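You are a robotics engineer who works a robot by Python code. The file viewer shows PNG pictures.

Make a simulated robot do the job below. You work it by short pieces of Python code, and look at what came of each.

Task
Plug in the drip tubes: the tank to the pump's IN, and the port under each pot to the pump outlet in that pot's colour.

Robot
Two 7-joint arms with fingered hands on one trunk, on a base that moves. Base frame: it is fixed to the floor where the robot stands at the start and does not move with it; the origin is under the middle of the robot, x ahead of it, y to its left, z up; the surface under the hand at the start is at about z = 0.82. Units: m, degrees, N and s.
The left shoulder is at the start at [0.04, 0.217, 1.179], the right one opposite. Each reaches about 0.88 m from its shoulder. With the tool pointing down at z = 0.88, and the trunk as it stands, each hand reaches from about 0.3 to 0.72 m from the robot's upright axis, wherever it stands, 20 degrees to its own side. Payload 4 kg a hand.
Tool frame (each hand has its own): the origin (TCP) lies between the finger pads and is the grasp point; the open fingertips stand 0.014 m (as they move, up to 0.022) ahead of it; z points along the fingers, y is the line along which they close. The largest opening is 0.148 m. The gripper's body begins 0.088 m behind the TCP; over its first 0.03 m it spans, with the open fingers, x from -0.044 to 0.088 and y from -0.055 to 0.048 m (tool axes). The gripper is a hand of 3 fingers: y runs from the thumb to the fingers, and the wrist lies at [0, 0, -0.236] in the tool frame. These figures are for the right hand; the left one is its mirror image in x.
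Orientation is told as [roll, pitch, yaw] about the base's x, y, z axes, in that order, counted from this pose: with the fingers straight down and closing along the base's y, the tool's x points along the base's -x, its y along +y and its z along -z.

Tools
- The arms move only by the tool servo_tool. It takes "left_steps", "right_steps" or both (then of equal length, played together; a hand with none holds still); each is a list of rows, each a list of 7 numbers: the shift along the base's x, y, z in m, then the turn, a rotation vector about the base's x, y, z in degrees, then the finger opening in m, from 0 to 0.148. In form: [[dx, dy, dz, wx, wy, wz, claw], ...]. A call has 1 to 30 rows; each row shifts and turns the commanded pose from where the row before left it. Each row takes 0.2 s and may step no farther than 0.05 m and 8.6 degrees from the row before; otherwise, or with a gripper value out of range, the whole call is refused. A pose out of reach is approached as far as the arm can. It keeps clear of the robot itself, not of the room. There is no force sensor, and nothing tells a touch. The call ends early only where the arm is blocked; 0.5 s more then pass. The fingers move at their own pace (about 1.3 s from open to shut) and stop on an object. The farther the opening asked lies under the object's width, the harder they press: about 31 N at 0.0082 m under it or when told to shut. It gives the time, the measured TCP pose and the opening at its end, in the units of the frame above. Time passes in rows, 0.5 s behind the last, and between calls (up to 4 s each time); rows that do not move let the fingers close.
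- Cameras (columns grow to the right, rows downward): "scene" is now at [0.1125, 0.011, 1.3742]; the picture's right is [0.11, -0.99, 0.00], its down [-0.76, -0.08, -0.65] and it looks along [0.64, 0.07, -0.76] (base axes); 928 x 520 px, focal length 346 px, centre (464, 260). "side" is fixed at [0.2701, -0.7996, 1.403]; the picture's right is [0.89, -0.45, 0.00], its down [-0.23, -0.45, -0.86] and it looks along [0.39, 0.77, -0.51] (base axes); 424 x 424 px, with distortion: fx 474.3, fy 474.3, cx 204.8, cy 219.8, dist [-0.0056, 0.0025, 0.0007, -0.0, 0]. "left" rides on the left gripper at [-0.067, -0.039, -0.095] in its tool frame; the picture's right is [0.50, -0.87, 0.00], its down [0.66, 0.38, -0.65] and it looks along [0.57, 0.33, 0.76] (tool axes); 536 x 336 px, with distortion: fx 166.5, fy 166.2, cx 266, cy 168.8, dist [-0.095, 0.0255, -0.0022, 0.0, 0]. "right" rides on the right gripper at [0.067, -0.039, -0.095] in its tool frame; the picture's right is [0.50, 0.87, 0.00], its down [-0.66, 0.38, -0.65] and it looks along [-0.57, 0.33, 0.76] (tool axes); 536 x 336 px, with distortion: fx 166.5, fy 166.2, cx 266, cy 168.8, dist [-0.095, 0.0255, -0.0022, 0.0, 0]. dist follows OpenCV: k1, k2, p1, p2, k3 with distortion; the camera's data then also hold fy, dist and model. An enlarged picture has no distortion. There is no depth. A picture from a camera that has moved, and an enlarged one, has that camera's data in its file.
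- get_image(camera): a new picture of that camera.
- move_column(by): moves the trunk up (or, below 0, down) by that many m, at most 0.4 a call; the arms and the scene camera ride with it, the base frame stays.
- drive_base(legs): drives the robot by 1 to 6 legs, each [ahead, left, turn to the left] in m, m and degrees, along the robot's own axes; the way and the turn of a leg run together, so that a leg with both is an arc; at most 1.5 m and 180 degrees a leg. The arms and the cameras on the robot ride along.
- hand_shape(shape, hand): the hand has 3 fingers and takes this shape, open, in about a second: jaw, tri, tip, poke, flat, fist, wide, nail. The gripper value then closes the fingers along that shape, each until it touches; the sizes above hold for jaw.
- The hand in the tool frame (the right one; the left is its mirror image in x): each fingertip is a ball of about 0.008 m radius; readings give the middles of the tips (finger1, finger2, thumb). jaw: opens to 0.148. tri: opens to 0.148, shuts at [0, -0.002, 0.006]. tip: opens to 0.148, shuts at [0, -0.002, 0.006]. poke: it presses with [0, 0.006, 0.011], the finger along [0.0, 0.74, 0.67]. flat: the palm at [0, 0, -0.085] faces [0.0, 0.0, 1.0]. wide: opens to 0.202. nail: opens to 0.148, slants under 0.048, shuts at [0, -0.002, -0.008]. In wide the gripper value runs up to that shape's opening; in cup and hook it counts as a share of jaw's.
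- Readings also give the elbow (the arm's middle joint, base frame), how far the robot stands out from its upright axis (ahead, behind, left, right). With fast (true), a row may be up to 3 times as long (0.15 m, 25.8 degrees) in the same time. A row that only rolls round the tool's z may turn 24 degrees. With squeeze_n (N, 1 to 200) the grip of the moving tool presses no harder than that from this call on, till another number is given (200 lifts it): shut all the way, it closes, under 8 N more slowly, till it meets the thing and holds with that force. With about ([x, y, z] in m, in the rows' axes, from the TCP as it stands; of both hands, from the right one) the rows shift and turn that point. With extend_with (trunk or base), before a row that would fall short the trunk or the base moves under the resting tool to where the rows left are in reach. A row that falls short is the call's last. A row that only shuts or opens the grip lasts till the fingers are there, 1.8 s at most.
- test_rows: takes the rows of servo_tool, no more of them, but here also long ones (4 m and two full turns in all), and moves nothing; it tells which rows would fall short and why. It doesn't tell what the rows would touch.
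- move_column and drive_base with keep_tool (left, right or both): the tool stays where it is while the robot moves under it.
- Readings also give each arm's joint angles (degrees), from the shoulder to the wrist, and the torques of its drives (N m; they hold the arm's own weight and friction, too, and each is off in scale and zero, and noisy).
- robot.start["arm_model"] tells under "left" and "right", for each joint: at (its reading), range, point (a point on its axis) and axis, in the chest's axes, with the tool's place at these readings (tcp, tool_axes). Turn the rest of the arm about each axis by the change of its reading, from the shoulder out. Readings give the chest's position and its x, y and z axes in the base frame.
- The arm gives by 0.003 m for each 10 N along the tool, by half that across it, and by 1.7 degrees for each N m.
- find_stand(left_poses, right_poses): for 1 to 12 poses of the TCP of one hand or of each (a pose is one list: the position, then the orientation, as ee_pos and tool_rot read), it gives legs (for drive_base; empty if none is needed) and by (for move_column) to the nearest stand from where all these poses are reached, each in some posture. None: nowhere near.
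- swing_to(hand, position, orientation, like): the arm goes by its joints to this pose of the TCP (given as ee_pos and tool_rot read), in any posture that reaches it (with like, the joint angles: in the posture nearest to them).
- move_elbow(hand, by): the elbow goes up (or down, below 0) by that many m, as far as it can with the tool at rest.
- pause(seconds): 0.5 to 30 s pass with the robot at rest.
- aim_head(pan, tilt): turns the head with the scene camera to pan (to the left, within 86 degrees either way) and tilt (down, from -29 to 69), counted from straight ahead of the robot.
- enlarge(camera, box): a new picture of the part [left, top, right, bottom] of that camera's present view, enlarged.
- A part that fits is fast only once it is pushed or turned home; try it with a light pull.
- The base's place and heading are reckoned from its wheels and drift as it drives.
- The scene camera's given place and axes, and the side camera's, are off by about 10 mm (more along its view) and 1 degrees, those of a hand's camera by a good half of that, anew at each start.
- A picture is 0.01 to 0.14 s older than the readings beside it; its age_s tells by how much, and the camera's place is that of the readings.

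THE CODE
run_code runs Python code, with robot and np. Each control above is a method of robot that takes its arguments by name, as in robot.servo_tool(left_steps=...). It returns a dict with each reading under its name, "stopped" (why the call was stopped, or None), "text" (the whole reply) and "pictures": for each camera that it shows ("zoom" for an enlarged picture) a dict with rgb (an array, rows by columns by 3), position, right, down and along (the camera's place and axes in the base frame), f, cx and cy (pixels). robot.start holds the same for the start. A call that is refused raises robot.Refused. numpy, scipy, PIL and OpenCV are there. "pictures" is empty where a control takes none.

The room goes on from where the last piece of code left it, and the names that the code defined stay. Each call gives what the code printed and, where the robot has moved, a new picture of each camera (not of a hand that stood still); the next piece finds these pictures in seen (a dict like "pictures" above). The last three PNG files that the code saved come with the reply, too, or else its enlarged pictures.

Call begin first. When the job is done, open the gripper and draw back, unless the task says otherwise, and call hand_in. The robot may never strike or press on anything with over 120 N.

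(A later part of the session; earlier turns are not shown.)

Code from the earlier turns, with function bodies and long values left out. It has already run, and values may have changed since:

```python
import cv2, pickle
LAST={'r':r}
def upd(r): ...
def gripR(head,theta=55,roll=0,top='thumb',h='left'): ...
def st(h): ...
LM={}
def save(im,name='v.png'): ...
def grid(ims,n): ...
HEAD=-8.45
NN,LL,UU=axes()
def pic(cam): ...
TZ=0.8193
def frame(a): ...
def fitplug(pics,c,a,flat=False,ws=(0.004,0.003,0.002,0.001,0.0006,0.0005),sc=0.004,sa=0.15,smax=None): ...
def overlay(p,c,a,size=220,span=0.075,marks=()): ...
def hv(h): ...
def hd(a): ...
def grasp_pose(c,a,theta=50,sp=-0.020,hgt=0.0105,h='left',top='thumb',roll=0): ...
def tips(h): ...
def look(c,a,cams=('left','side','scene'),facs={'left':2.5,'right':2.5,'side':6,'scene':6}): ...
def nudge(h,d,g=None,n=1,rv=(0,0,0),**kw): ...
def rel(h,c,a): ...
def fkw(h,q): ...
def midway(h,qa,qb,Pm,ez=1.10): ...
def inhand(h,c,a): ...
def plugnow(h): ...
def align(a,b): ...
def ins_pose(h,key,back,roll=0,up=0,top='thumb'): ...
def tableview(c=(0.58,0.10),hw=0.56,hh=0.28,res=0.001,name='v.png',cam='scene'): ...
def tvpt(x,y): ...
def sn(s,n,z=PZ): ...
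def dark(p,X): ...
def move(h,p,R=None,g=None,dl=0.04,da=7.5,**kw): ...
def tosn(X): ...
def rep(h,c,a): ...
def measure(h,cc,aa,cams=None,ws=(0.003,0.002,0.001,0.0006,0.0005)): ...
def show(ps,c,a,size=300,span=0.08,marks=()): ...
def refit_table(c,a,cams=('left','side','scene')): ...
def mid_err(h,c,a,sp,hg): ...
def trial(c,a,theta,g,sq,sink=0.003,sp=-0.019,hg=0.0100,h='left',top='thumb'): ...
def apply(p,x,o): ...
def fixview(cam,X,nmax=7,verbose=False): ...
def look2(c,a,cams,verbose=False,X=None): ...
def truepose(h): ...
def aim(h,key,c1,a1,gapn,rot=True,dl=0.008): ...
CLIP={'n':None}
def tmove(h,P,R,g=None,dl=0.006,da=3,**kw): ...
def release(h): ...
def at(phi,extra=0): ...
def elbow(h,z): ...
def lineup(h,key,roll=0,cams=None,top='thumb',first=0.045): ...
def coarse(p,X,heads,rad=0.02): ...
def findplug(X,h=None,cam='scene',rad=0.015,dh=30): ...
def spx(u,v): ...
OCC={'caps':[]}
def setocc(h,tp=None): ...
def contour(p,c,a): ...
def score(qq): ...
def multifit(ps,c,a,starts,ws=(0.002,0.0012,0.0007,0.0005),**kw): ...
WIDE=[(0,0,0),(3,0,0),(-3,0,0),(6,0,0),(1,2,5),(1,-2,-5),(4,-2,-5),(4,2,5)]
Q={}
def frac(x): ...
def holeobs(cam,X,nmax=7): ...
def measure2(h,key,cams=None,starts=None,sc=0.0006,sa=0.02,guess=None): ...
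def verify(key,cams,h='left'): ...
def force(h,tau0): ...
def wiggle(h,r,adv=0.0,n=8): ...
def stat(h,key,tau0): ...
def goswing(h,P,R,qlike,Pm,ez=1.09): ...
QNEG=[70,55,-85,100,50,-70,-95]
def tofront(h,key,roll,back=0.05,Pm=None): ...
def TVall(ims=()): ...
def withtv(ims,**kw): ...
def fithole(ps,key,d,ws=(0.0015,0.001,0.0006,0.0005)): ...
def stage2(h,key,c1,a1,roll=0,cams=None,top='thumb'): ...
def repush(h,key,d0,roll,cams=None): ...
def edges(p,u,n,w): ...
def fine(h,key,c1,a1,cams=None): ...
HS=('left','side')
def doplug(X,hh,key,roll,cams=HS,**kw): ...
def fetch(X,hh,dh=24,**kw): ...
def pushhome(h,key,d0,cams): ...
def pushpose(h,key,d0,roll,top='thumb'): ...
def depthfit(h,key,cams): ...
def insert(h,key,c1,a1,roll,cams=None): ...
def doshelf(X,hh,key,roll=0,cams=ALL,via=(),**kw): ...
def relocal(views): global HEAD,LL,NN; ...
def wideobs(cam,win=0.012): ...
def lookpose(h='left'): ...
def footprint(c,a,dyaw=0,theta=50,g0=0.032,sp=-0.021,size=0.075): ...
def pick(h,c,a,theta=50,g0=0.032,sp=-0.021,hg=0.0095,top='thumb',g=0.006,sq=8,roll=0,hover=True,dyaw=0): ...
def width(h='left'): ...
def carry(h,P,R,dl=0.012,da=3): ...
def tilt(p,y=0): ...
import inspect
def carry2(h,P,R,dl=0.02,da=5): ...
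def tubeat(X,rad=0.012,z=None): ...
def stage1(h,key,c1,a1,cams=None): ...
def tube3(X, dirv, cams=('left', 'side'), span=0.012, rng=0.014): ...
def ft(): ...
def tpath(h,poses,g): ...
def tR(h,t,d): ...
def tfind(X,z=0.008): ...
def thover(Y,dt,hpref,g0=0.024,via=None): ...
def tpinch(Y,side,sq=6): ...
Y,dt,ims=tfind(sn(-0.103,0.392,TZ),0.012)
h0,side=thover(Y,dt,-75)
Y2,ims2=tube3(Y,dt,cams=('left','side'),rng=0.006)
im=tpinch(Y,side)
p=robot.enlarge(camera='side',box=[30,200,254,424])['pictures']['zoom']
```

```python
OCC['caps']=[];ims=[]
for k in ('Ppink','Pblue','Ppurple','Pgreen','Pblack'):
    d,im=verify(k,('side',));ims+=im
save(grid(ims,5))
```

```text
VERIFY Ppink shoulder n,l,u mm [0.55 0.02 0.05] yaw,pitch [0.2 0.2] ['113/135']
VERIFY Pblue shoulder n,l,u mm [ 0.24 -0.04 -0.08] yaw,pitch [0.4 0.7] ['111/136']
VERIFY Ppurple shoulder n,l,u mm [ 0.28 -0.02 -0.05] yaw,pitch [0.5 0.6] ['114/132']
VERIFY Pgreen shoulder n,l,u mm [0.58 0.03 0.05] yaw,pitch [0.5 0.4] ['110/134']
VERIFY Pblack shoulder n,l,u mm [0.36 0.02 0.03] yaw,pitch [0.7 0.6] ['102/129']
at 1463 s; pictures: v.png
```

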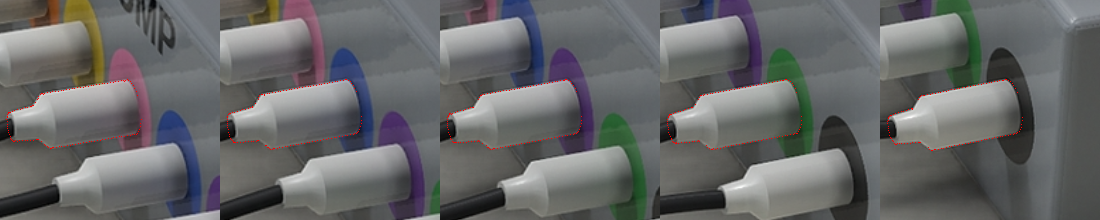

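```python
ims=fetch(spx(620,322),-80,theta=49,g0=0.031)
carry('left',sn(-0.22,0.52,0.92),gripR(-80,49),dl=0.015)
goswing('left',sn(-0.12,0.62,0.98),gripR(HEAD,50,-20),QNEG,sn(-0.16,0.58,0.95));print(width('left'))
Pi,Ri=ins_pose('left','Sblack',0.05,roll=-20,up=0.003)
carry('left',Pi-0.03*NN+0.02*UU,Ri,dl=0.02)
move('left',Pi,Ri,dl=0.012);st('left');CLIP['n']=None
c1,a1,ps=measure2('left','Sblack',HS,starts=WIDE);print(rel('left',c1,a1),width('left'))
im2=show(ps,c1,a1,240,0.07);save(grid(ims+im2,5));LAST['ca']=(c1,a1)
fr=sorted(frac(x) for x in Q['qq'] if int(x.split('/')[1])>25)
if len(fr)<2 or fr[-2]<0.5 or abs(a1[2])>0.12: raise RuntimeError('first fit doubtful')
d,im3=insert('left','Sblack',c1,a1,-20,HS)
lookpose();TVall(im3)
```

```text
found [-0.2893  0.4937  0.8268] head -80.4 ['150/184']
leg [ 81.  63. -95. 114. -53.   6. -50.] zmin 1.000 zmax 1.170 nmax 0.666
leg [  81.    6.  -90.  103. -139.   55.   20.] zmin 0.933 zmax 1.000 nmax 0.580
left [0.4426, -0.3416, 0.9404] [-49.8, 0.2, 9.3] gap 0.0305 q [82.9, 6.2, -88.1, 104.3, -137.6, 56.9, 19.6] elb [0.462, 0.1162, 1.0819] chest [0.031, -0.0548, 1.1288]
down [[-21.4, 19.9, 1.7], [-21.0, -21.4, 1.5], [3.3, -1.8, 27.4]] [-0.5  0.8 -1. ]
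shut [[-16.3, 13.2, 2.6], [-17.4, -12.9, 3.0], [-7.9, -0.3, 13.9]] 0.0145 [-1.3  2.4  0.6]
held ['73/129', '105/115'] [ 0.2 -7.  22.8] [[-21.1, 13.4, 1.0], [-22.1, -12.0, 1.5], [-13.8, 0.8, 14.6]] 0.0141 width 25.4
widths [np.float64(25.4), np.float64(25.4)]
leg [  86.   26. -109.   99.  -67.   -6.  -26.] zmin 0.920 zmax 0.950 nmax 0.580
leg [  81.   11.  -83.  107.   64. -104.  -45.] zmin 0.950 zmax 1.072 nmax 0.672
left [0.5959, -0.2097, 0.9798] [-49.8, 19.8, 81.6] gap 0.0129 q [81.2, 11.0, -83.8, 107.9, 64.0, -104.1, -43.7] elb [0.4599, 0.1471, 1.095] chest [0.0303, -0.0552, 1.1468]
24.6
widths [np.float64(23.2), np.float64(23.6)]
left [0.7203, -0.231, 0.9681] [-51.4, 20.1, 81.7] gap 0.0137 q [80.9, 6.2, -82.7, 77.4, 54.1, -76.4, -69.1] elb [0.4576, 0.1165, 1.0951] chest [0.0306, -0.0554, 1.1468]
tip n,l,u [-34.1  -1.    3.5] yaw,pitch [-0.2  2.3] ['92/117', '80/97'] slip 4.0mm 2.2deg gap 0.0137 fix [-0.7  1.6  0.4] 1 own 0.04
[[-21.6, 12.1, 1.6], [-22.0, -10.1, 10.4], [-15.5, 4.7, 14.6]] 23.9
tip n,l,u [-4.3  0.2  0.6] yaw,pitch [0.3 0.3] ['90/115', '68/93'] slip 1.0mm 0.3deg gap 0.0124 fix [-1.1  0.8  0.5] 1 own 0.01
tip n,l,u [ 8.3  0.3 -0.3] yaw,pitch [ 0.6 -1.2] ['45/63', '19/37'] slip 0.8mm 1.4deg gap 0.0148 fix [-1.2  0.7 -0.2] 1  0.02
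want depth 9.5
tip n,l,u [ 8.3  0.1 -0.3] yaw,pitch [0.  2.3] ['84/93', '45/59'] slip 2.6mm 2.3deg gap 0.0254 fix [-1.6  0.7  1. ] 1  0.06
shoulder 0.33 [1.  2.5] ['39/52'] [[-31.3, 10.0, -0.1], [-31.7, -9.5, 6.1], [-24.1, 4.0, 14.7]] 0.0086 F [21.9 -6.3 -0.2] [14.  -4.2  0.1]
pull [ 0.9 -2.  -0.2]
VERIFY Sblack shoulder n,l,u mm [ 0.75 -0.17 -0.18] yaw,pitch [1.4 1. ] ['108/132']
at 1521 s; pictures: scene, side, v.png
```

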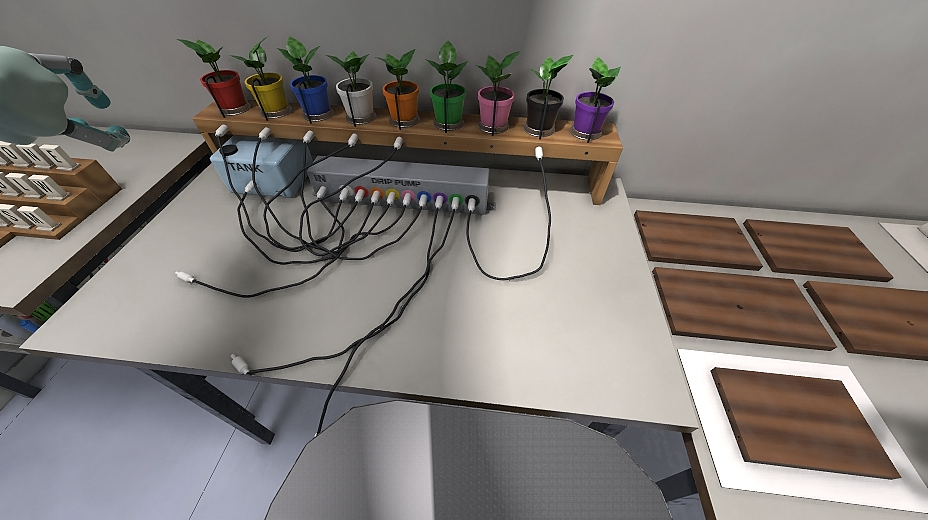

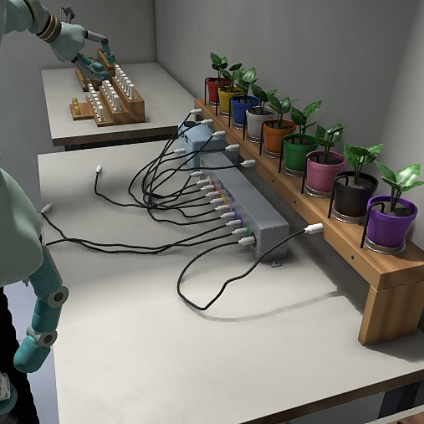

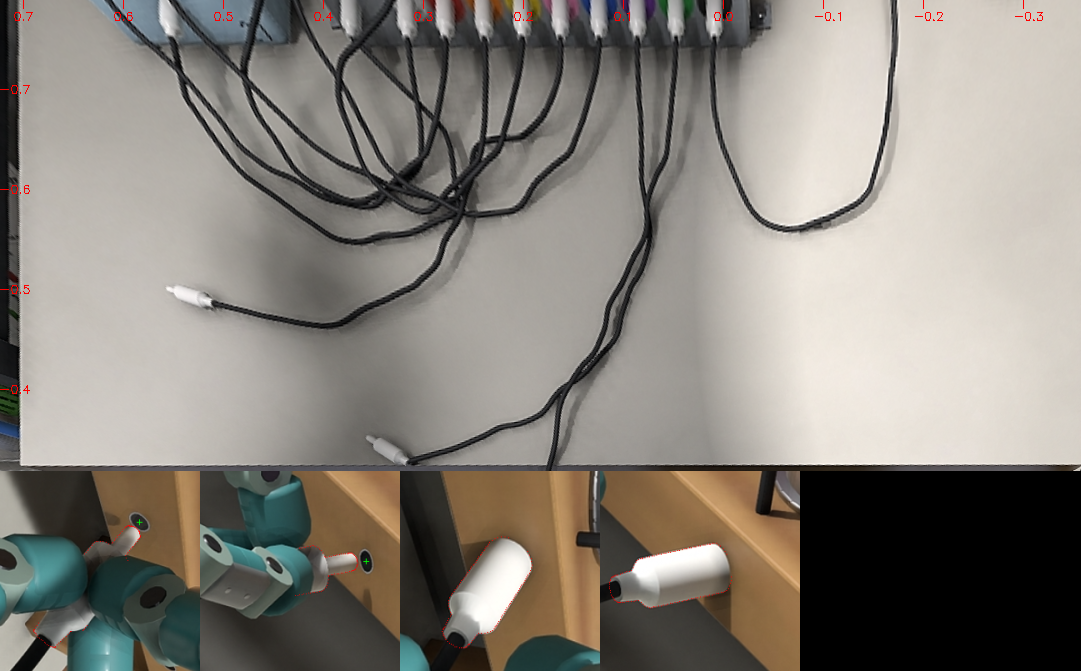

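```python
p=robot.enlarge(camera='scene',box=[320,195,500,305])['pictures']['zoom'];save(p['rgb'],'a.png')
p=robot.enlarge(camera='scene',box=[220,290,440,445])['pictures']['zoom'];save(p['rgb'],'b.png')
p=robot.enlarge(camera='side',box=[35,190,145,300])['pictures']['zoom'];p2=robot.enlarge(camera='side',box=[135,180,255,300])['pictures']['zoom'];save(grid([p['rgb'],p2['rgb']],2),'c.png')
```

```text
at 1521 s; pictures: a.png, b.png, c.png
```

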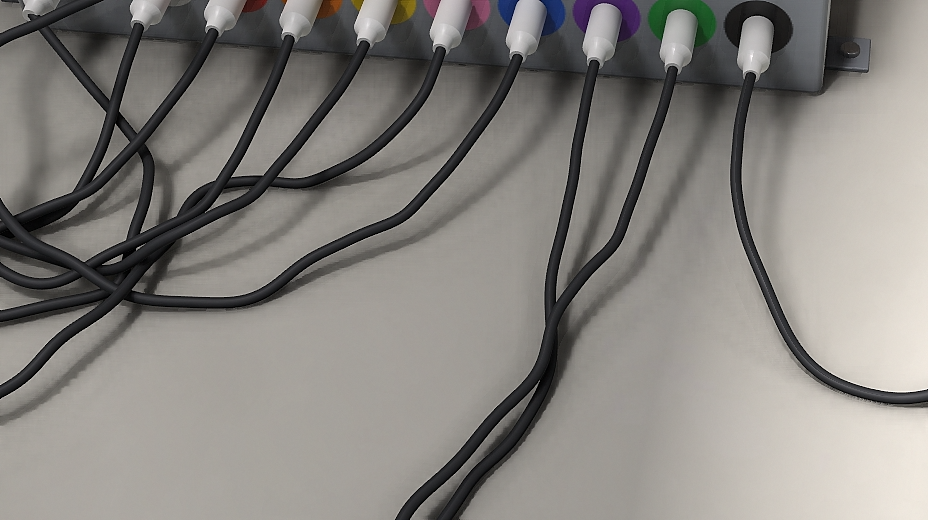

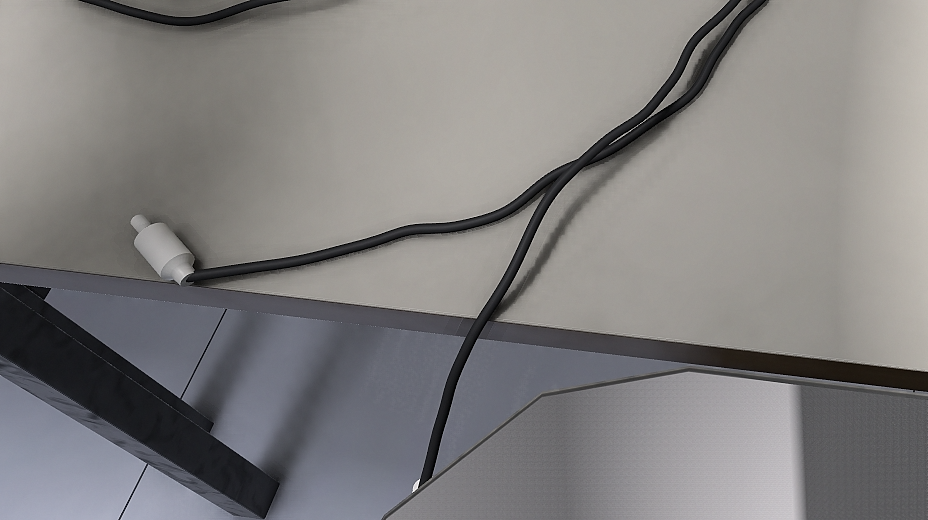

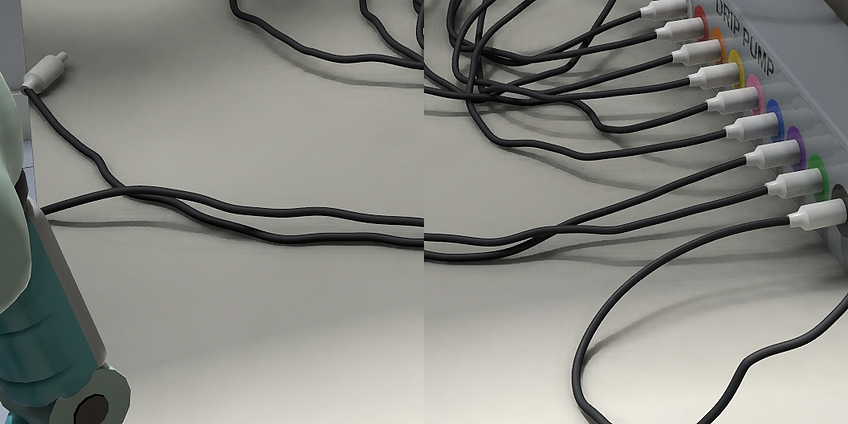

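```python
Y,dt,ims=tfind(sn(0.166,0.358,TZ),0.012)
h0,side=thover(Y,dt,-105,g0=0.022,via=sn(0.25,0.50,1.0));print(h0)
Y2,ims2=tube3(Y,dt,cams=('left','side'),rng=0.006)
save(grid([cv2.resize(i,(400,int(400*i.shape[0]/i.shape[1]))) for i in ims[1:]+ims2],4))
```

```text
tube [0.1637 0.3562 0.8353] height 16.0 cond 3.0
dir -8.6
left [0.3768, 0.1128, 0.8579] [-0.2, -0.1, -8.6] gap 0.022 q [78.6, 53.0, -89.8, 140.4, 113.4, -108.5, -148.4] elb [0.3725, 0.3952, 1.1044] chest [0.0309, -0.0522, 1.1505]
-98.6471014854875
tube [0.1599 0.3562 0.8417] height 22.4 cond 2.8
at 1528 s; pictures: scene, left, side, v.png
```

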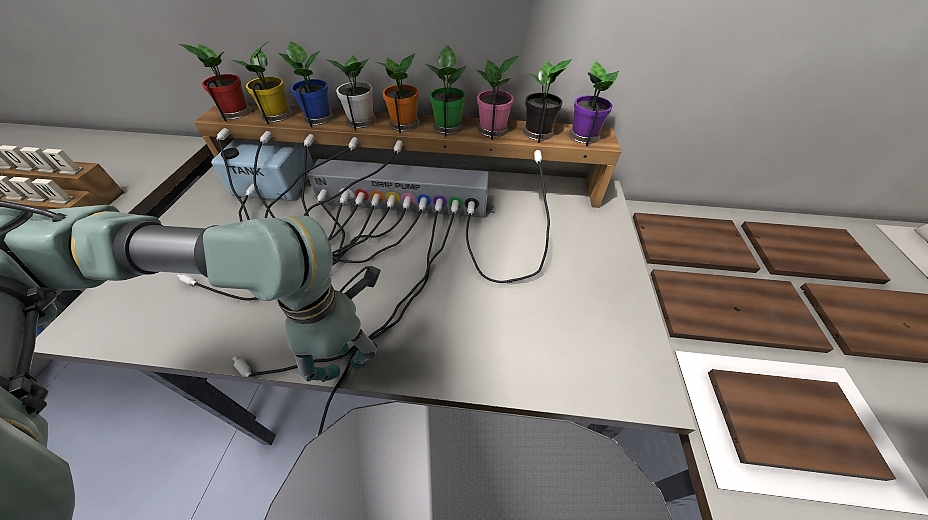

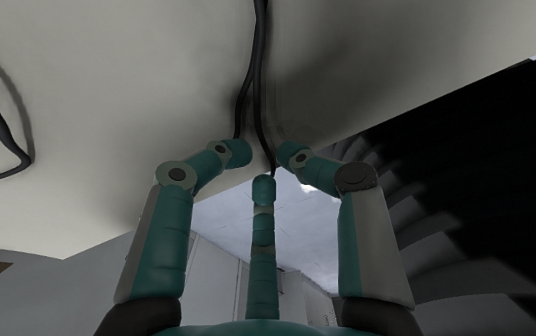

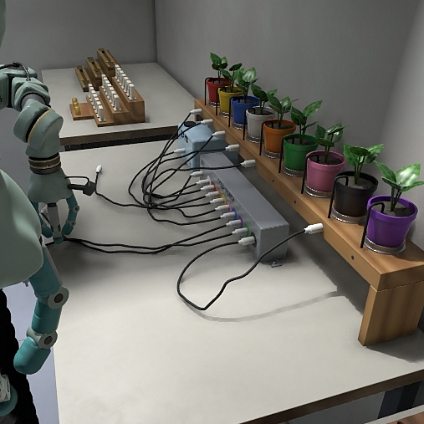

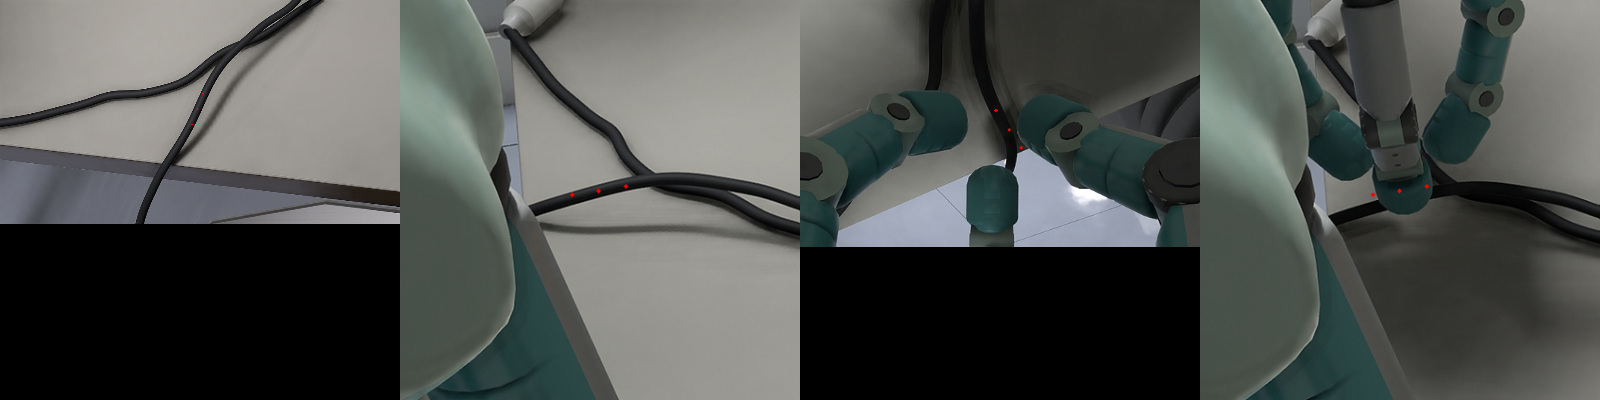

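```python
im=tpinch(Y,side);save(im,'a.png')
rr=[np.hypot(t[0],t[1]) for t in ft()]
if np.mean(rr)<7.2: raise RuntimeError('not pinched')
move('left',sn(0.14,0.42,0.93),gripR(h0+5,0),dl=0.012,da=4)
move('left',sn(0.05,0.47,1.0),gripR(h0+40,0),dl=0.012,da=4)
move('left',sn(-0.19,0.455,0.985),tR(h0+80,10,-45),dl=0.015,da=4);print(ft());st('left')
p=robot.enlarge(camera='side',box=[30,200,254,424])['pictures']['zoom']
save(p['rgb'],'b.png')
```

```text
[[0.1766 0.3735 0.8343]
 [0.1768 0.3417 0.8334]
 [0.1481 0.3577 0.834 ]]
[[-7.7, 5.7, 7.9], [7.0, 4.3, 8.5], [-0.4, -9.8, 8.5]]
[[-6.8, 3.8, 8.5], [5.4, 5.2, 7.7], [0.3, -10.0, 8.0]]
left [0.4218, -0.2556, 0.9844] [-9.2, 4.5, 71.1] gap 0.0001 q [110.1, -4.6, -99.8, 95.1, 124.9, -85.9, -67.2] elb [0.4249, 0.0504, 1.2697] chest [0.03, -0.0538, 1.1487]
at 1541 s; pictures: scene, left, side, a.png, b.png
```

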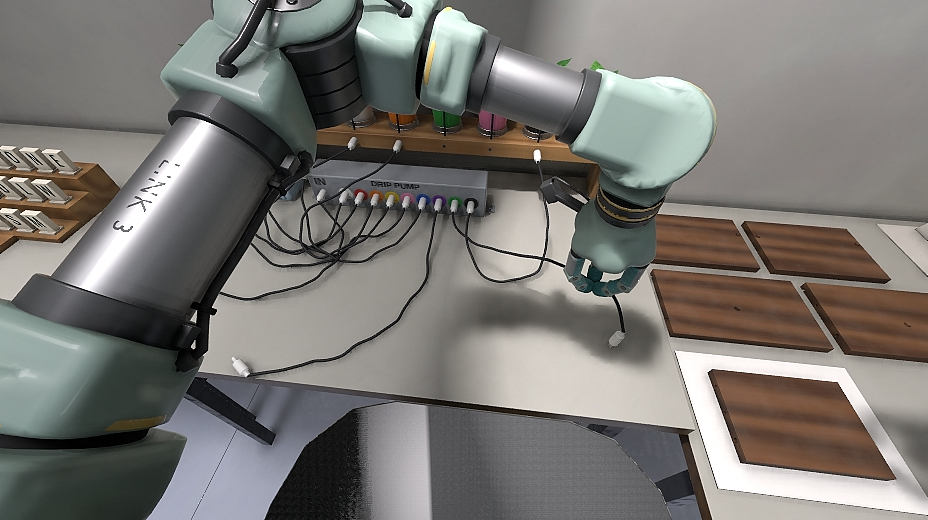

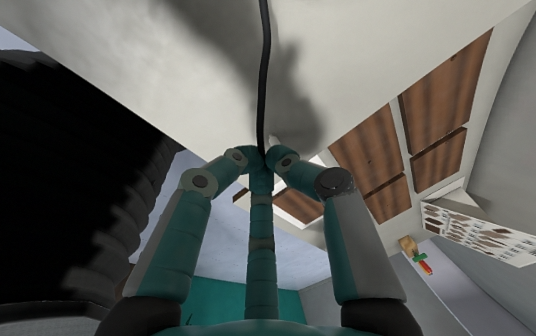

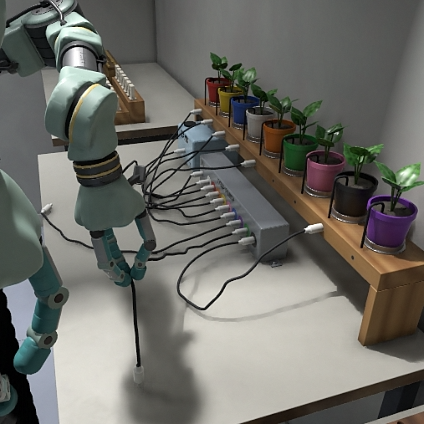

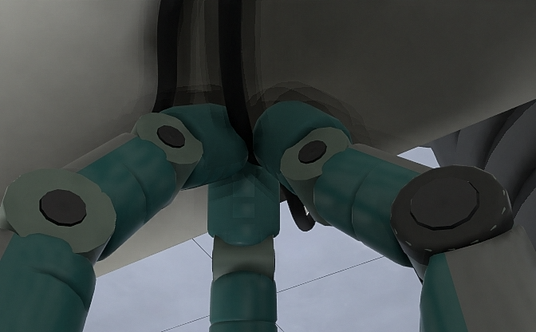

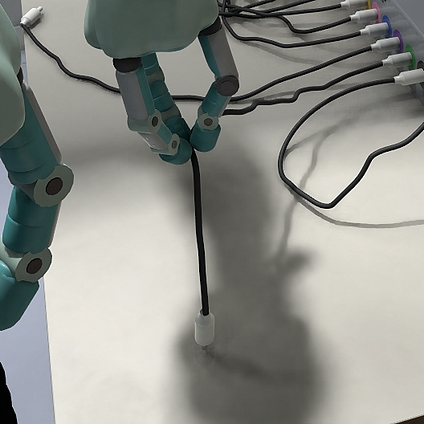

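```python
move('left',sn(-0.14,0.45,0.98),tR(h0+80,7,-45),dl=0.008,da=3)
move('left',sn(-0.10,0.44,0.92),tR(h0+78,4,-45),dl=0.01,da=3)
move('left',sn(-0.07,0.43,0.865),gripR(h0+75,0),dl=0.01,da=3)
move('left',sn(-0.06,0.43,0.838),gripR(h0+72,0),dl=0.008,da=3)
nudge('left',[0,0,0],g=0.024,squeeze_n=8);nudge('left',[0,0,0.08],n=3)
move('left',sn(0.15,0.55,1.02),gripR(HEAD,40),0.03);elbow('left',1.15)
lookpose();TVall([])
```

```text
at 1558 s; pictures: scene, left, side, v.png
```

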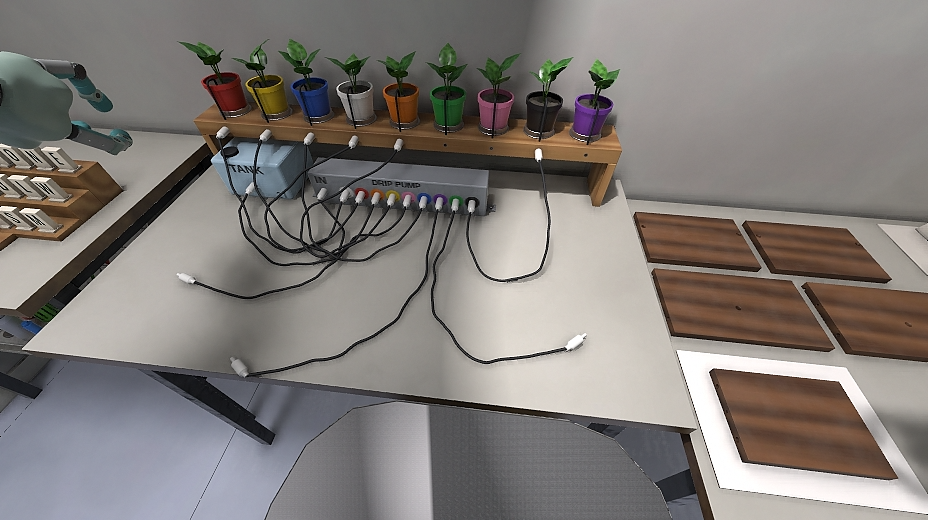

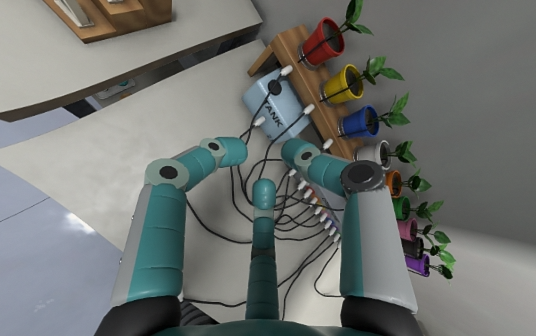

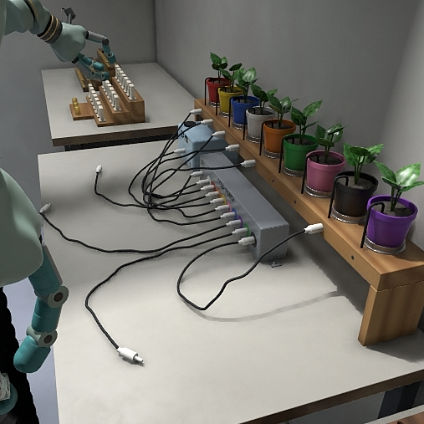

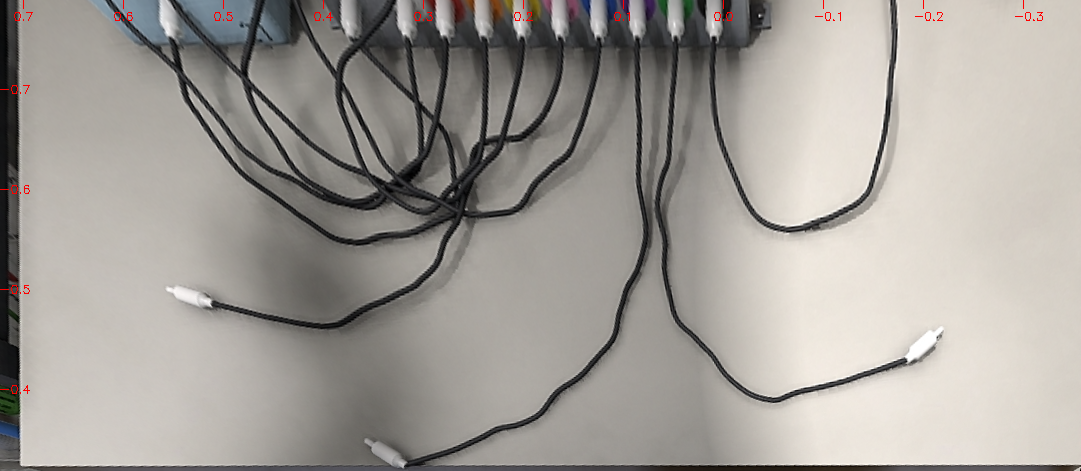

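```python
OCC['caps']=[]
c,a,ims=findplug(spx(240,367),42,dh=24)
P,R=grasp_pose(c,a)
tpath('left',[(P+[0,0,0.12],R),(P,R)],0.031)
for dy in (10,):
    R2=gripR(hd(a)+dy,42);tpath('left',[(P+[0,0,0.08],R2),(P,R2)],0.031)
save(grid(ims+[footprint(c,a,0,49,0.031)],2))
```

```text
found [0.3457 0.3419 0.8268] head 49.3 ['165/179']
left hand would fall short: row 1, 2 (row 1: joint 4 at its end (1 is at the shoulder); short by 0.177 m and 29.0 degrees; the last pose is in reach with the trunk moved by 0.1 m; with extend_with the robot looks for a place from which the rows are in reach)
left fingertips at the last pose, as now bent (base frame): [[0.358, 0.286, 0.829], [0.388, 0.26, 0.829], [0.388, 0.291, 0.855]]
left hand would fall short: row 1, 2 (row 1: joint 4 at its end (1 is at the shoulder); short by 0.177 m and 33.0 degrees; the last pose is in reach with the trunk moved by 0.05 m; with extend_with the robot looks for a place from which the rows are in reach)
left fingertips at the last pose, as now bent (base frame): [[0.356, 0.282, 0.83], [0.39, 0.261, 0.83], [0.386, 0.294, 0.852]]
at 1558 s; pictures: scene, side, v.png
```

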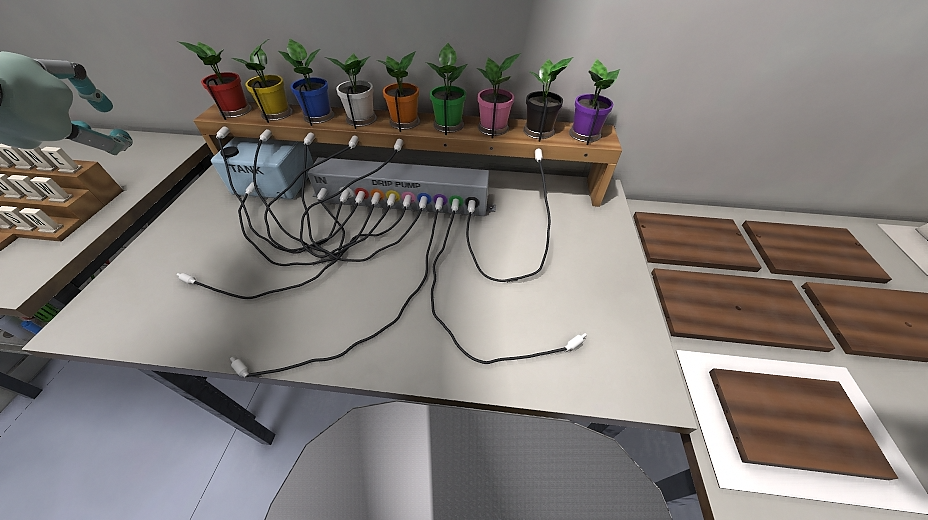

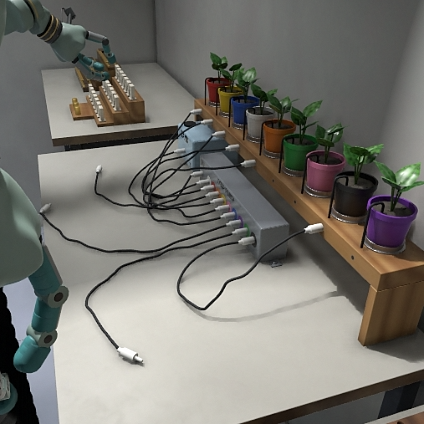

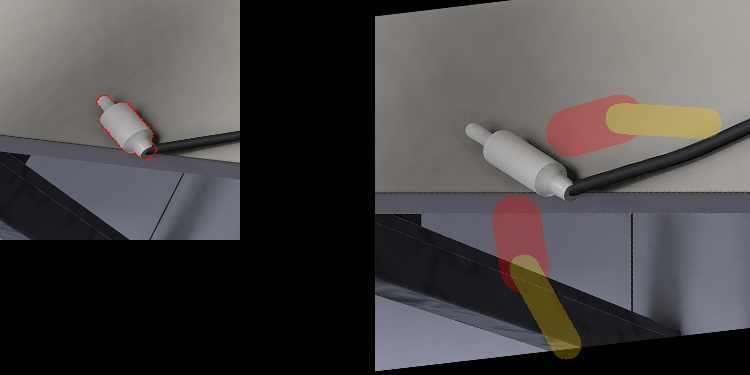

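```python
for roll in (-25,-32,-38):
    Rr_=gripR(HEAD,51,roll);Pp,Rp=pushpose('left','Spurple',0.004,roll)
    print(roll);tpath('left',[(sn(0.0,0.58,0.98),gripR(HEAD,50,roll/2)),(sn(-0.226,0.70,0.98),Rr_),(sn(-0.226,0.80,0.967),Rr_),(Pp,Rp)],0.01)
r=upd(robot.move_column(by=0.2));print(r['stopped']);st('left')
R=gripR(hd(a),49)
tpath('left',[(sn(0.42,0.45,1.05),gripR(30,49)),(P+[0,0,0.06],R),(P,R),(P+[0,0,0.05],R),(sn(0.27,0.50,0.90),gripR(20,49))],0.031)
```

```text
-25
every row is in reach
left fingertips at the last pose, as now bent (base frame): [[0.746, -0.324, 0.942], [0.74, -0.36, 0.959], [0.762, -0.332, 0.977]]
-32
every row is in reach
left fingertips at the last pose, as now bent (base frame): [[0.745, -0.326, 0.941], [0.74, -0.359, 0.962], [0.763, -0.33, 0.976]]
-38
every row is in reach
left fingertips at the last pose, as now bent (base frame): [[0.745, -0.327, 0.939], [0.741, -0.358, 0.964], [0.763, -0.328, 0.974]]
None
left [0.5978, 0.4166, 1.3031] [-50.0, -14.9, 89.9] gap 0.0315 q [84.8, 87.7, -61.3, 115.1, 88.8, -90.0, -125.5] elb [0.1931, 0.5118, 1.347] chest [0.0311, -0.0518, 1.3361]
every row is in reach
left fingertips at the last pose, as now bent (base frame): [[0.524, 0.211, 0.891], [0.537, 0.174, 0.891], [0.552, 0.2, 0.916]]
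at 1561 s; pictures: scene, right, left, side
```

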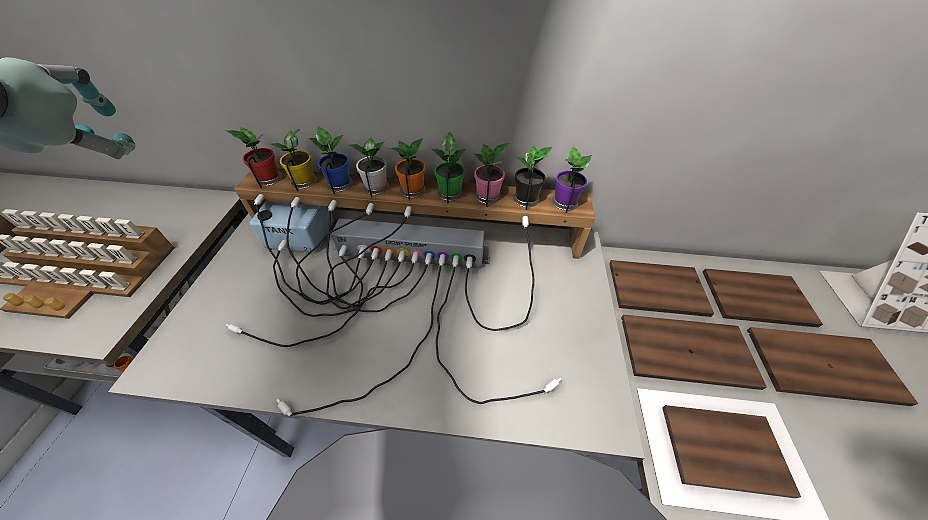

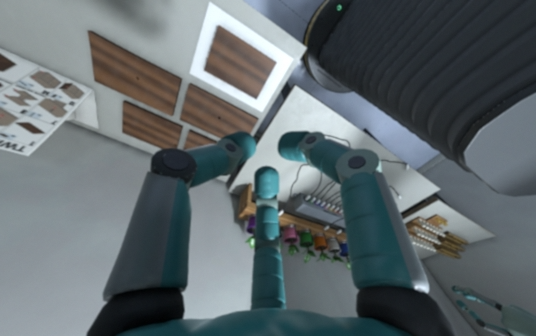

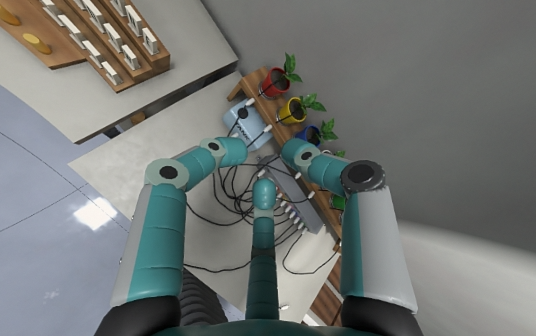

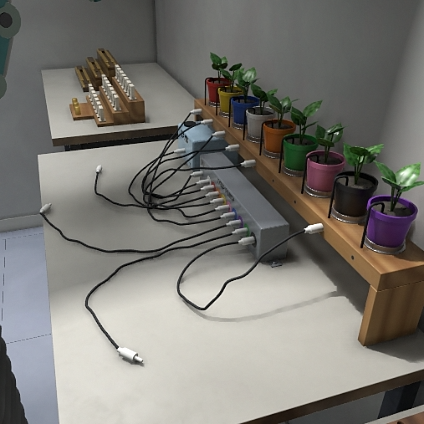

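```python
move('left',sn(0.42,0.45,1.05),gripR(30,49),0.031)
move('left',P+[0,0,0.045]-0.01*a,R,0.031);st('left')
setocc('left');ps=look(c,a,('left','side'));cf,af,qq=fitplug(ps,c,a,flat=True,ws=(0.002,0.001,0.0006))
print('refit',tosn(cf),hd(af),qq,np.round((cf-c)*1e3,1))
ims=show(ps,cf,af,240,0.08);save(grid(ims,2))
if np.linalg.norm(cf-c)>0.004: raise RuntimeError('check')
cm=0.5*(c+cf);am=hv(0.5*(hd(a)+hd(af)))
ims+=pick('left',cm,am,theta=49,g0=0.030,hover=False)
carry('left',sn(0.24,0.48,0.91),gripR(25,49),dl=0.015,da=4)
save(grid(ims,4))
```

```text
left [0.3704, 0.2679, 0.8869] [-48.9, -0.2, 139.3] gap 0.0315 q [19.3, 50.9, -78.5, 130.9, 66.7, -164.6, 23.4] elb [0.2235, 0.407, 1.0976] chest [0.0301, -0.0528, 1.3345]
refit [0.3463 0.3418 0.8268] 49.85439291664418 ['54/98', '73/105'] [0.  0.6 0. ]
down [[-20.7, 19.4, -0.9], [-20.6, -19.7, 1.2], [1.9, -0.8, 25.3]] [-0.9  0.2 -1.1]
shut [[-18.2, 13.9, -2.9], [-16.3, -11.3, 1.9], [-7.4, 0.5, 13.2]] 0.0137 [ 2.9  0.7 -0.4]
held ['30/126', '14/33'] [-0.9 -4.7 20.9] [[-20.6, 12.3, -1.0], [-17.4, -14.8, 0.7], [-9.5, -1.0, 15.3]] 0.015 width 27.2
Traceback (most recent call last):
  File "code167", line 8, in <module>
    ims+=pick('left',cm,am,theta=49,g0=0.030,hover=False)
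         ~~~~^^^^^^^^^^^^^^^^^^^^^^^^^^^^^^^^^^^^^^^^^^^^
  File "code94", line 20, in pick
    if w<0.021 or frac(qq[0])<0.3: save(grid(ims,2));raise RuntimeError('not held?')
                                                     ^^^^^^^^^^^^^^^^^^^^^^^^^^^^^^^
RuntimeError: not held?
at 1576 s; pictures: scene, left, side, v.png
```

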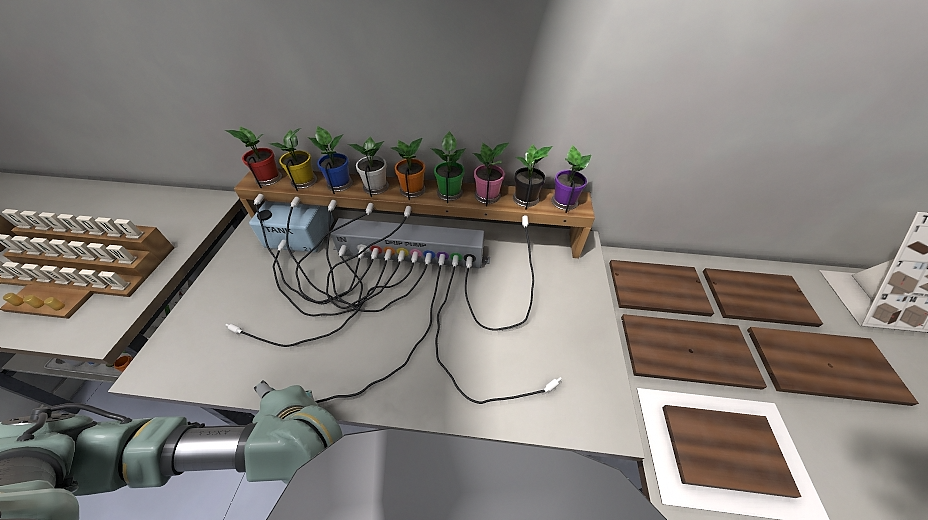

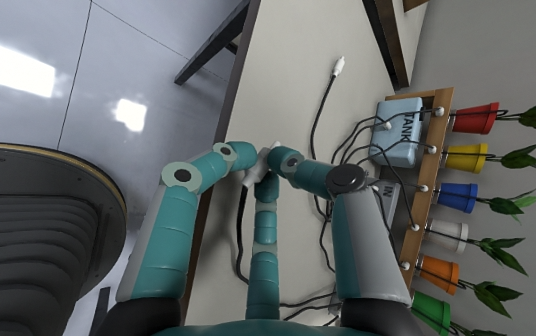

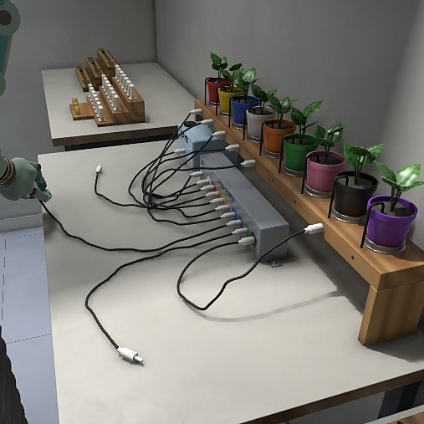

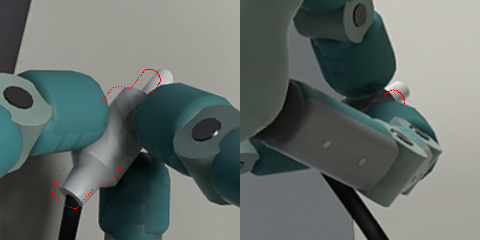

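```python
carry('left',sn(0.25,0.47,0.91),gripR(30,49),dl=0.015,da=4)
carry('left',sn(0.12,0.50,0.97),gripR(5,49),dl=0.02,da=4);st('left')
r=upd(robot.move_column(by=-0.19,keep_tool='left'));print(r['stopped']);st('left');print(width('left'))
elbow('left',1.11);st('left')
carry('left',sn(-0.05,0.50,1.04),gripR(HEAD,49,-10),dl=0.02,da=4)
carry('left',sn(-0.20,0.58,1.02),gripR(HEAD,50,-25),dl=0.015,da=4);st('left')
p=robot.enlarge(camera='side',box=[70,160,330,420])['pictures']['zoom']
save(p['rgb'],'b.png')
```

```text
widths [np.float64(27.2), np.float64(27.2), np.float64(27.1)]
widths [np.float64(27.1), np.float64(27.1), np.float64(27.1)]
left [0.5144, 0.0462, 0.9701] [-49.1, -0.2, 94.9] gap 0.015 q [56.8, 35.3, -98.4, 129.3, 51.4, -129.7, -27.4] elb [0.383, 0.3061, 1.1587] chest [0.0302, -0.0532, 1.3346]
None
left [0.5134, 0.0465, 0.9709] [-49.2, -0.1, 94.8] gap 0.0159 q [85.1, 34.4, -89.8, 144.2, 106.9, -155.1, -2.4] elb [0.4369, 0.2895, 1.1214] chest [0.0295, -0.0541, 1.1473]
26.7
left [0.5134, 0.0465, 0.9709] [-49.2, -0.1, 94.8] gap 0.0159 q [85.1, 34.4, -89.8, 144.2, 106.9, -155.1, -2.4] elb [0.4369, 0.2895, 1.1214] chest [0.0295, -0.0541, 1.1473]
widths [np.float64(26.7), np.float64(26.7), np.float64(26.7), np.float64(26.7)]
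widths [np.float64(25.4), np.float64(25.5), np.float64(25.5)]
left [0.5446, -0.2823, 1.0201] [-49.9, 24.9, 81.8] gap 0.0147 q [78.7, -1.6, -75.6, 105.4, 67.9, -118.0, -35.7] elb [0.4464, 0.0681, 1.0833] chest [0.0297, -0.0545, 1.1457]
at 1597 s; pictures: scene, right, left, side, b.png
```

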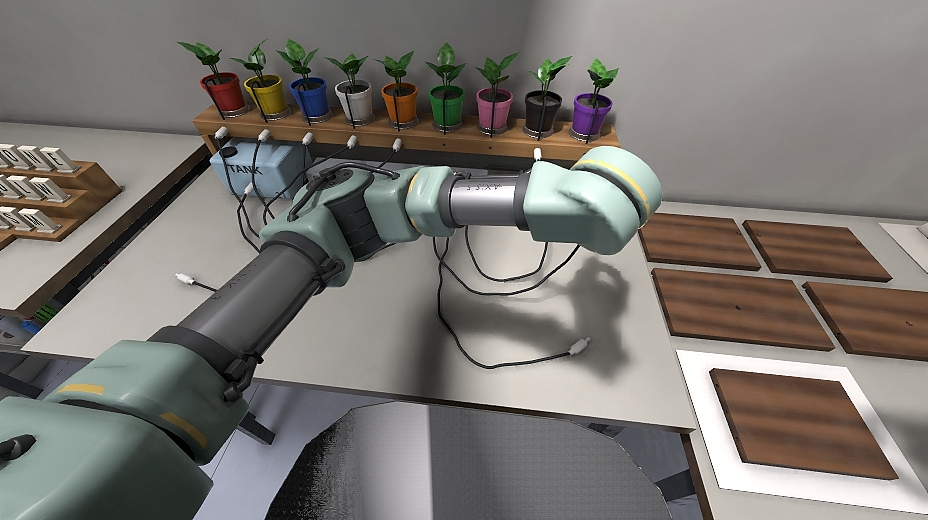

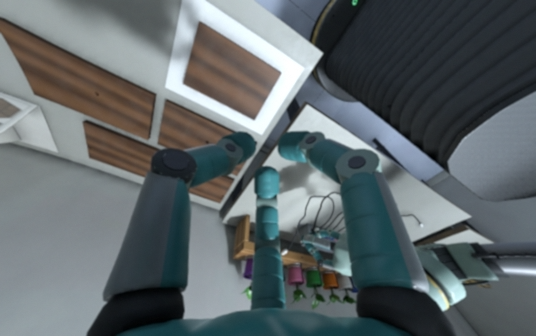

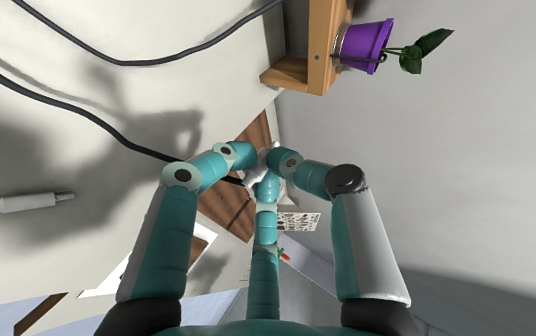

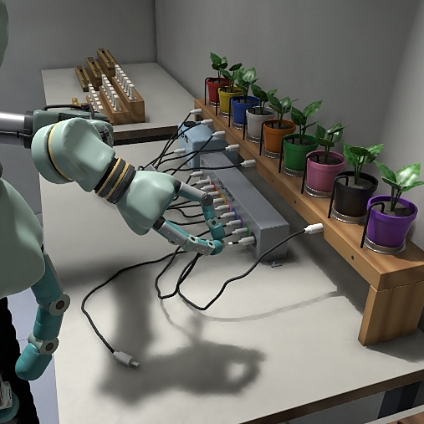

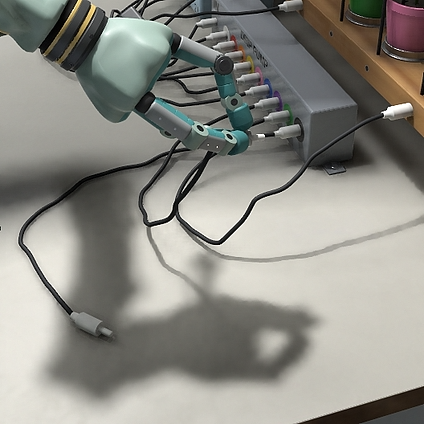

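```python
Pi,Ri=ins_pose('left','Spurple',0.05,roll=-25,up=0.003)
carry('left',Pi-0.03*NN+0.02*UU,Ri,dl=0.02)
move('left',Pi,Ri,dl=0.012);st('left');CLIP['n']=None
c1,a1,ps=measure2('left','Spurple',HS,starts=WIDE);print(rel('left',c1,a1),width('left'))
im2=show(ps,c1,a1,300,0.07);save(grid(im2,2));LAST['ca']=(c1,a1)
fr=sorted(frac(x) for x in Q['qq'] if int(x.split('/')[1])>25)
if len(fr)<2 or fr[-2]<0.5 or abs(a1[2])>0.12: raise RuntimeError('first fit doubtful')
d,im3=insert('left','Spurple',c1,a1,-25,HS)
lookpose();TVall(im3)
```

```text
widths [np.float64(25.5), np.float64(25.6), np.float64(25.6)]
left [0.7047, -0.3271, 0.9673] [-51.3, 25.2, 81.9] gap 0.015 q [78.5, -8.3, -78.2, 61.5, 48.3, -72.2, -70.1] elb [0.4324, 0.0268, 1.082] chest [0.0317, -0.0552, 1.1462]
tip n,l,u [-39.7  -0.3   2.5] yaw,pitch [-2.2 -2.3] ['97/121', '62/80'] slip 0.5mm 3.4deg gap 0.015 fix [-1.4  0.4  0.3] 1 own 0.06
[[-19.1, 12.7, -5.1], [-18.1, -10.8, 8.2], [-10.1, 6.5, 14.5]] 26.9
tip n,l,u [-2.9 -3.1 -1.5] yaw,pitch [-1.8 -1. ] ['68/123', '11/88'] slip 1.7mm 2.0deg gap 0.015 fix [-1.6 -0.4 -0.8] 1 own 0.04
tip n,l,u [-3.6 -0.5  0.4] yaw,pitch [0.  0.5] ['89/125', '39/88'] slip 1.1mm 2.4deg gap 0.015 fix [-2.9  1.7  0.2] 1 own 0.02
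Traceback (most recent call last):
  File "code169", line 8, in <module>
    d,im3=insert('left','Spurple',c1,a1,-25,HS)
          ~~~~~~^^^^^^^^^^^^^^^^^^^^^^^^^^^^^^^
  File "code90", line 3, in insert
    c1,a1,ims=fine(h,key,c1,a1,cams)
              ~~~~^^^^^^^^^^^^^^^^^^
  File "code78", line 24, in fine
    save(grid(show(ps,c1,a1,330,0.065,[LM[key]]),3));raise RuntimeError('doubtful fit')
                                                     ^^^^^^^^^^^^^^^^^^^^^^^^^^^^^^^^^^
RuntimeError: doubtful fit
at 1604 s; pictures: scene, left, side, v.png
```

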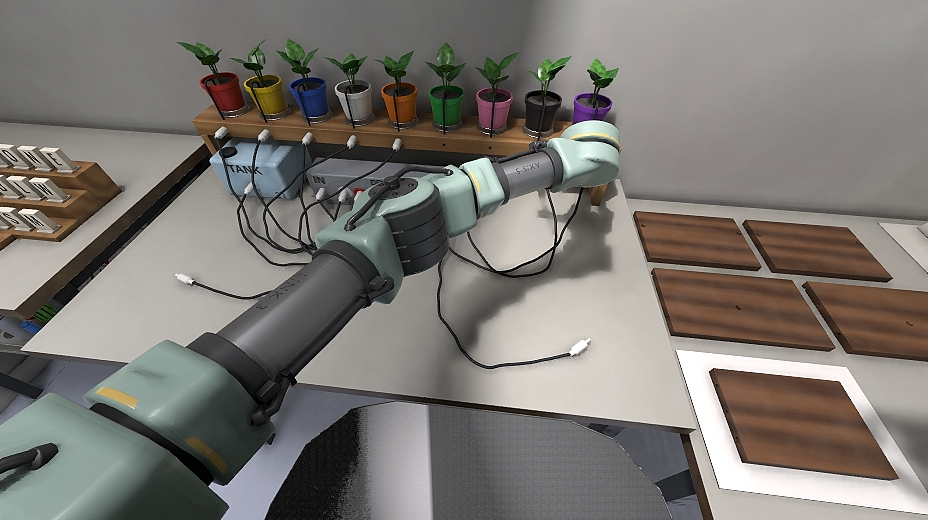

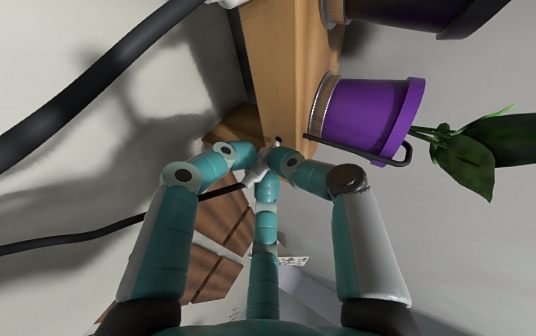

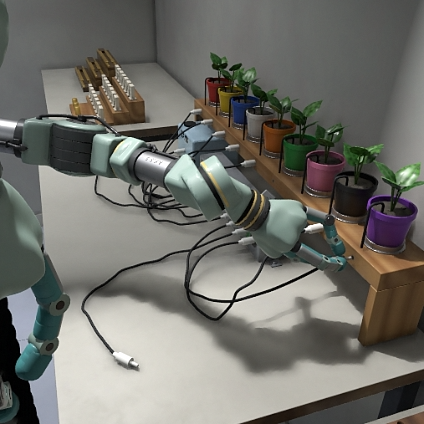

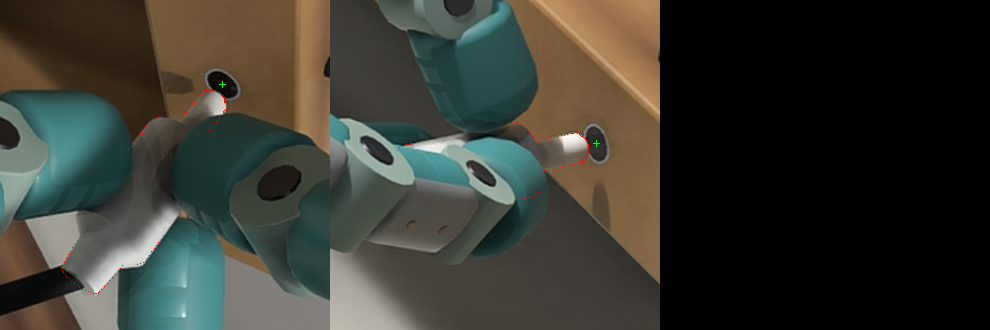

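```python
key='Spurple'
c1,a1,ps=measure2('left',key,HS,guess=(LM[key]-0.0175*NN,NN),starts=[(0,0,0),(-1,0,0),(1,0,0)])
t=c1+0.0138*a1-LM[key];ims=show(ps,c1,a1,300,0.055,[LM[key]])
if np.hypot(t@LL,t[2])>0.0012: save(grid(ims,2));raise RuntimeError('off')
c1,a1,im2=stage1('left',key,c1,a1,HS);print(rel('left',c1,a1))
save(grid(ims+im2,4))
```

```text
tip n,l,u [-3.5 -0.5  0.3] yaw,pitch [0.1 0.6] ['92/126', '47/85'] slip 2.6mm 0.6deg gap 0.015 fix [-2.2  0.6 -0.3] 1 own 0.01
tip n,l,u [10.5  0.8 -0.1] yaw,pitch [ 0.3 -0.3] ['43/66', '6/27'] slip 0.6mm 0.8deg gap 0.0156 fix [-0.6  0.4 -0.2] 0  0.00
want depth 9.5
[[-21.9, 11.6, -4.9], [-20.6, -11.6, 6.3], [-13.7, 5.5, 12.3]]
at 1607 s; pictures: scene, left, side, v.png
```

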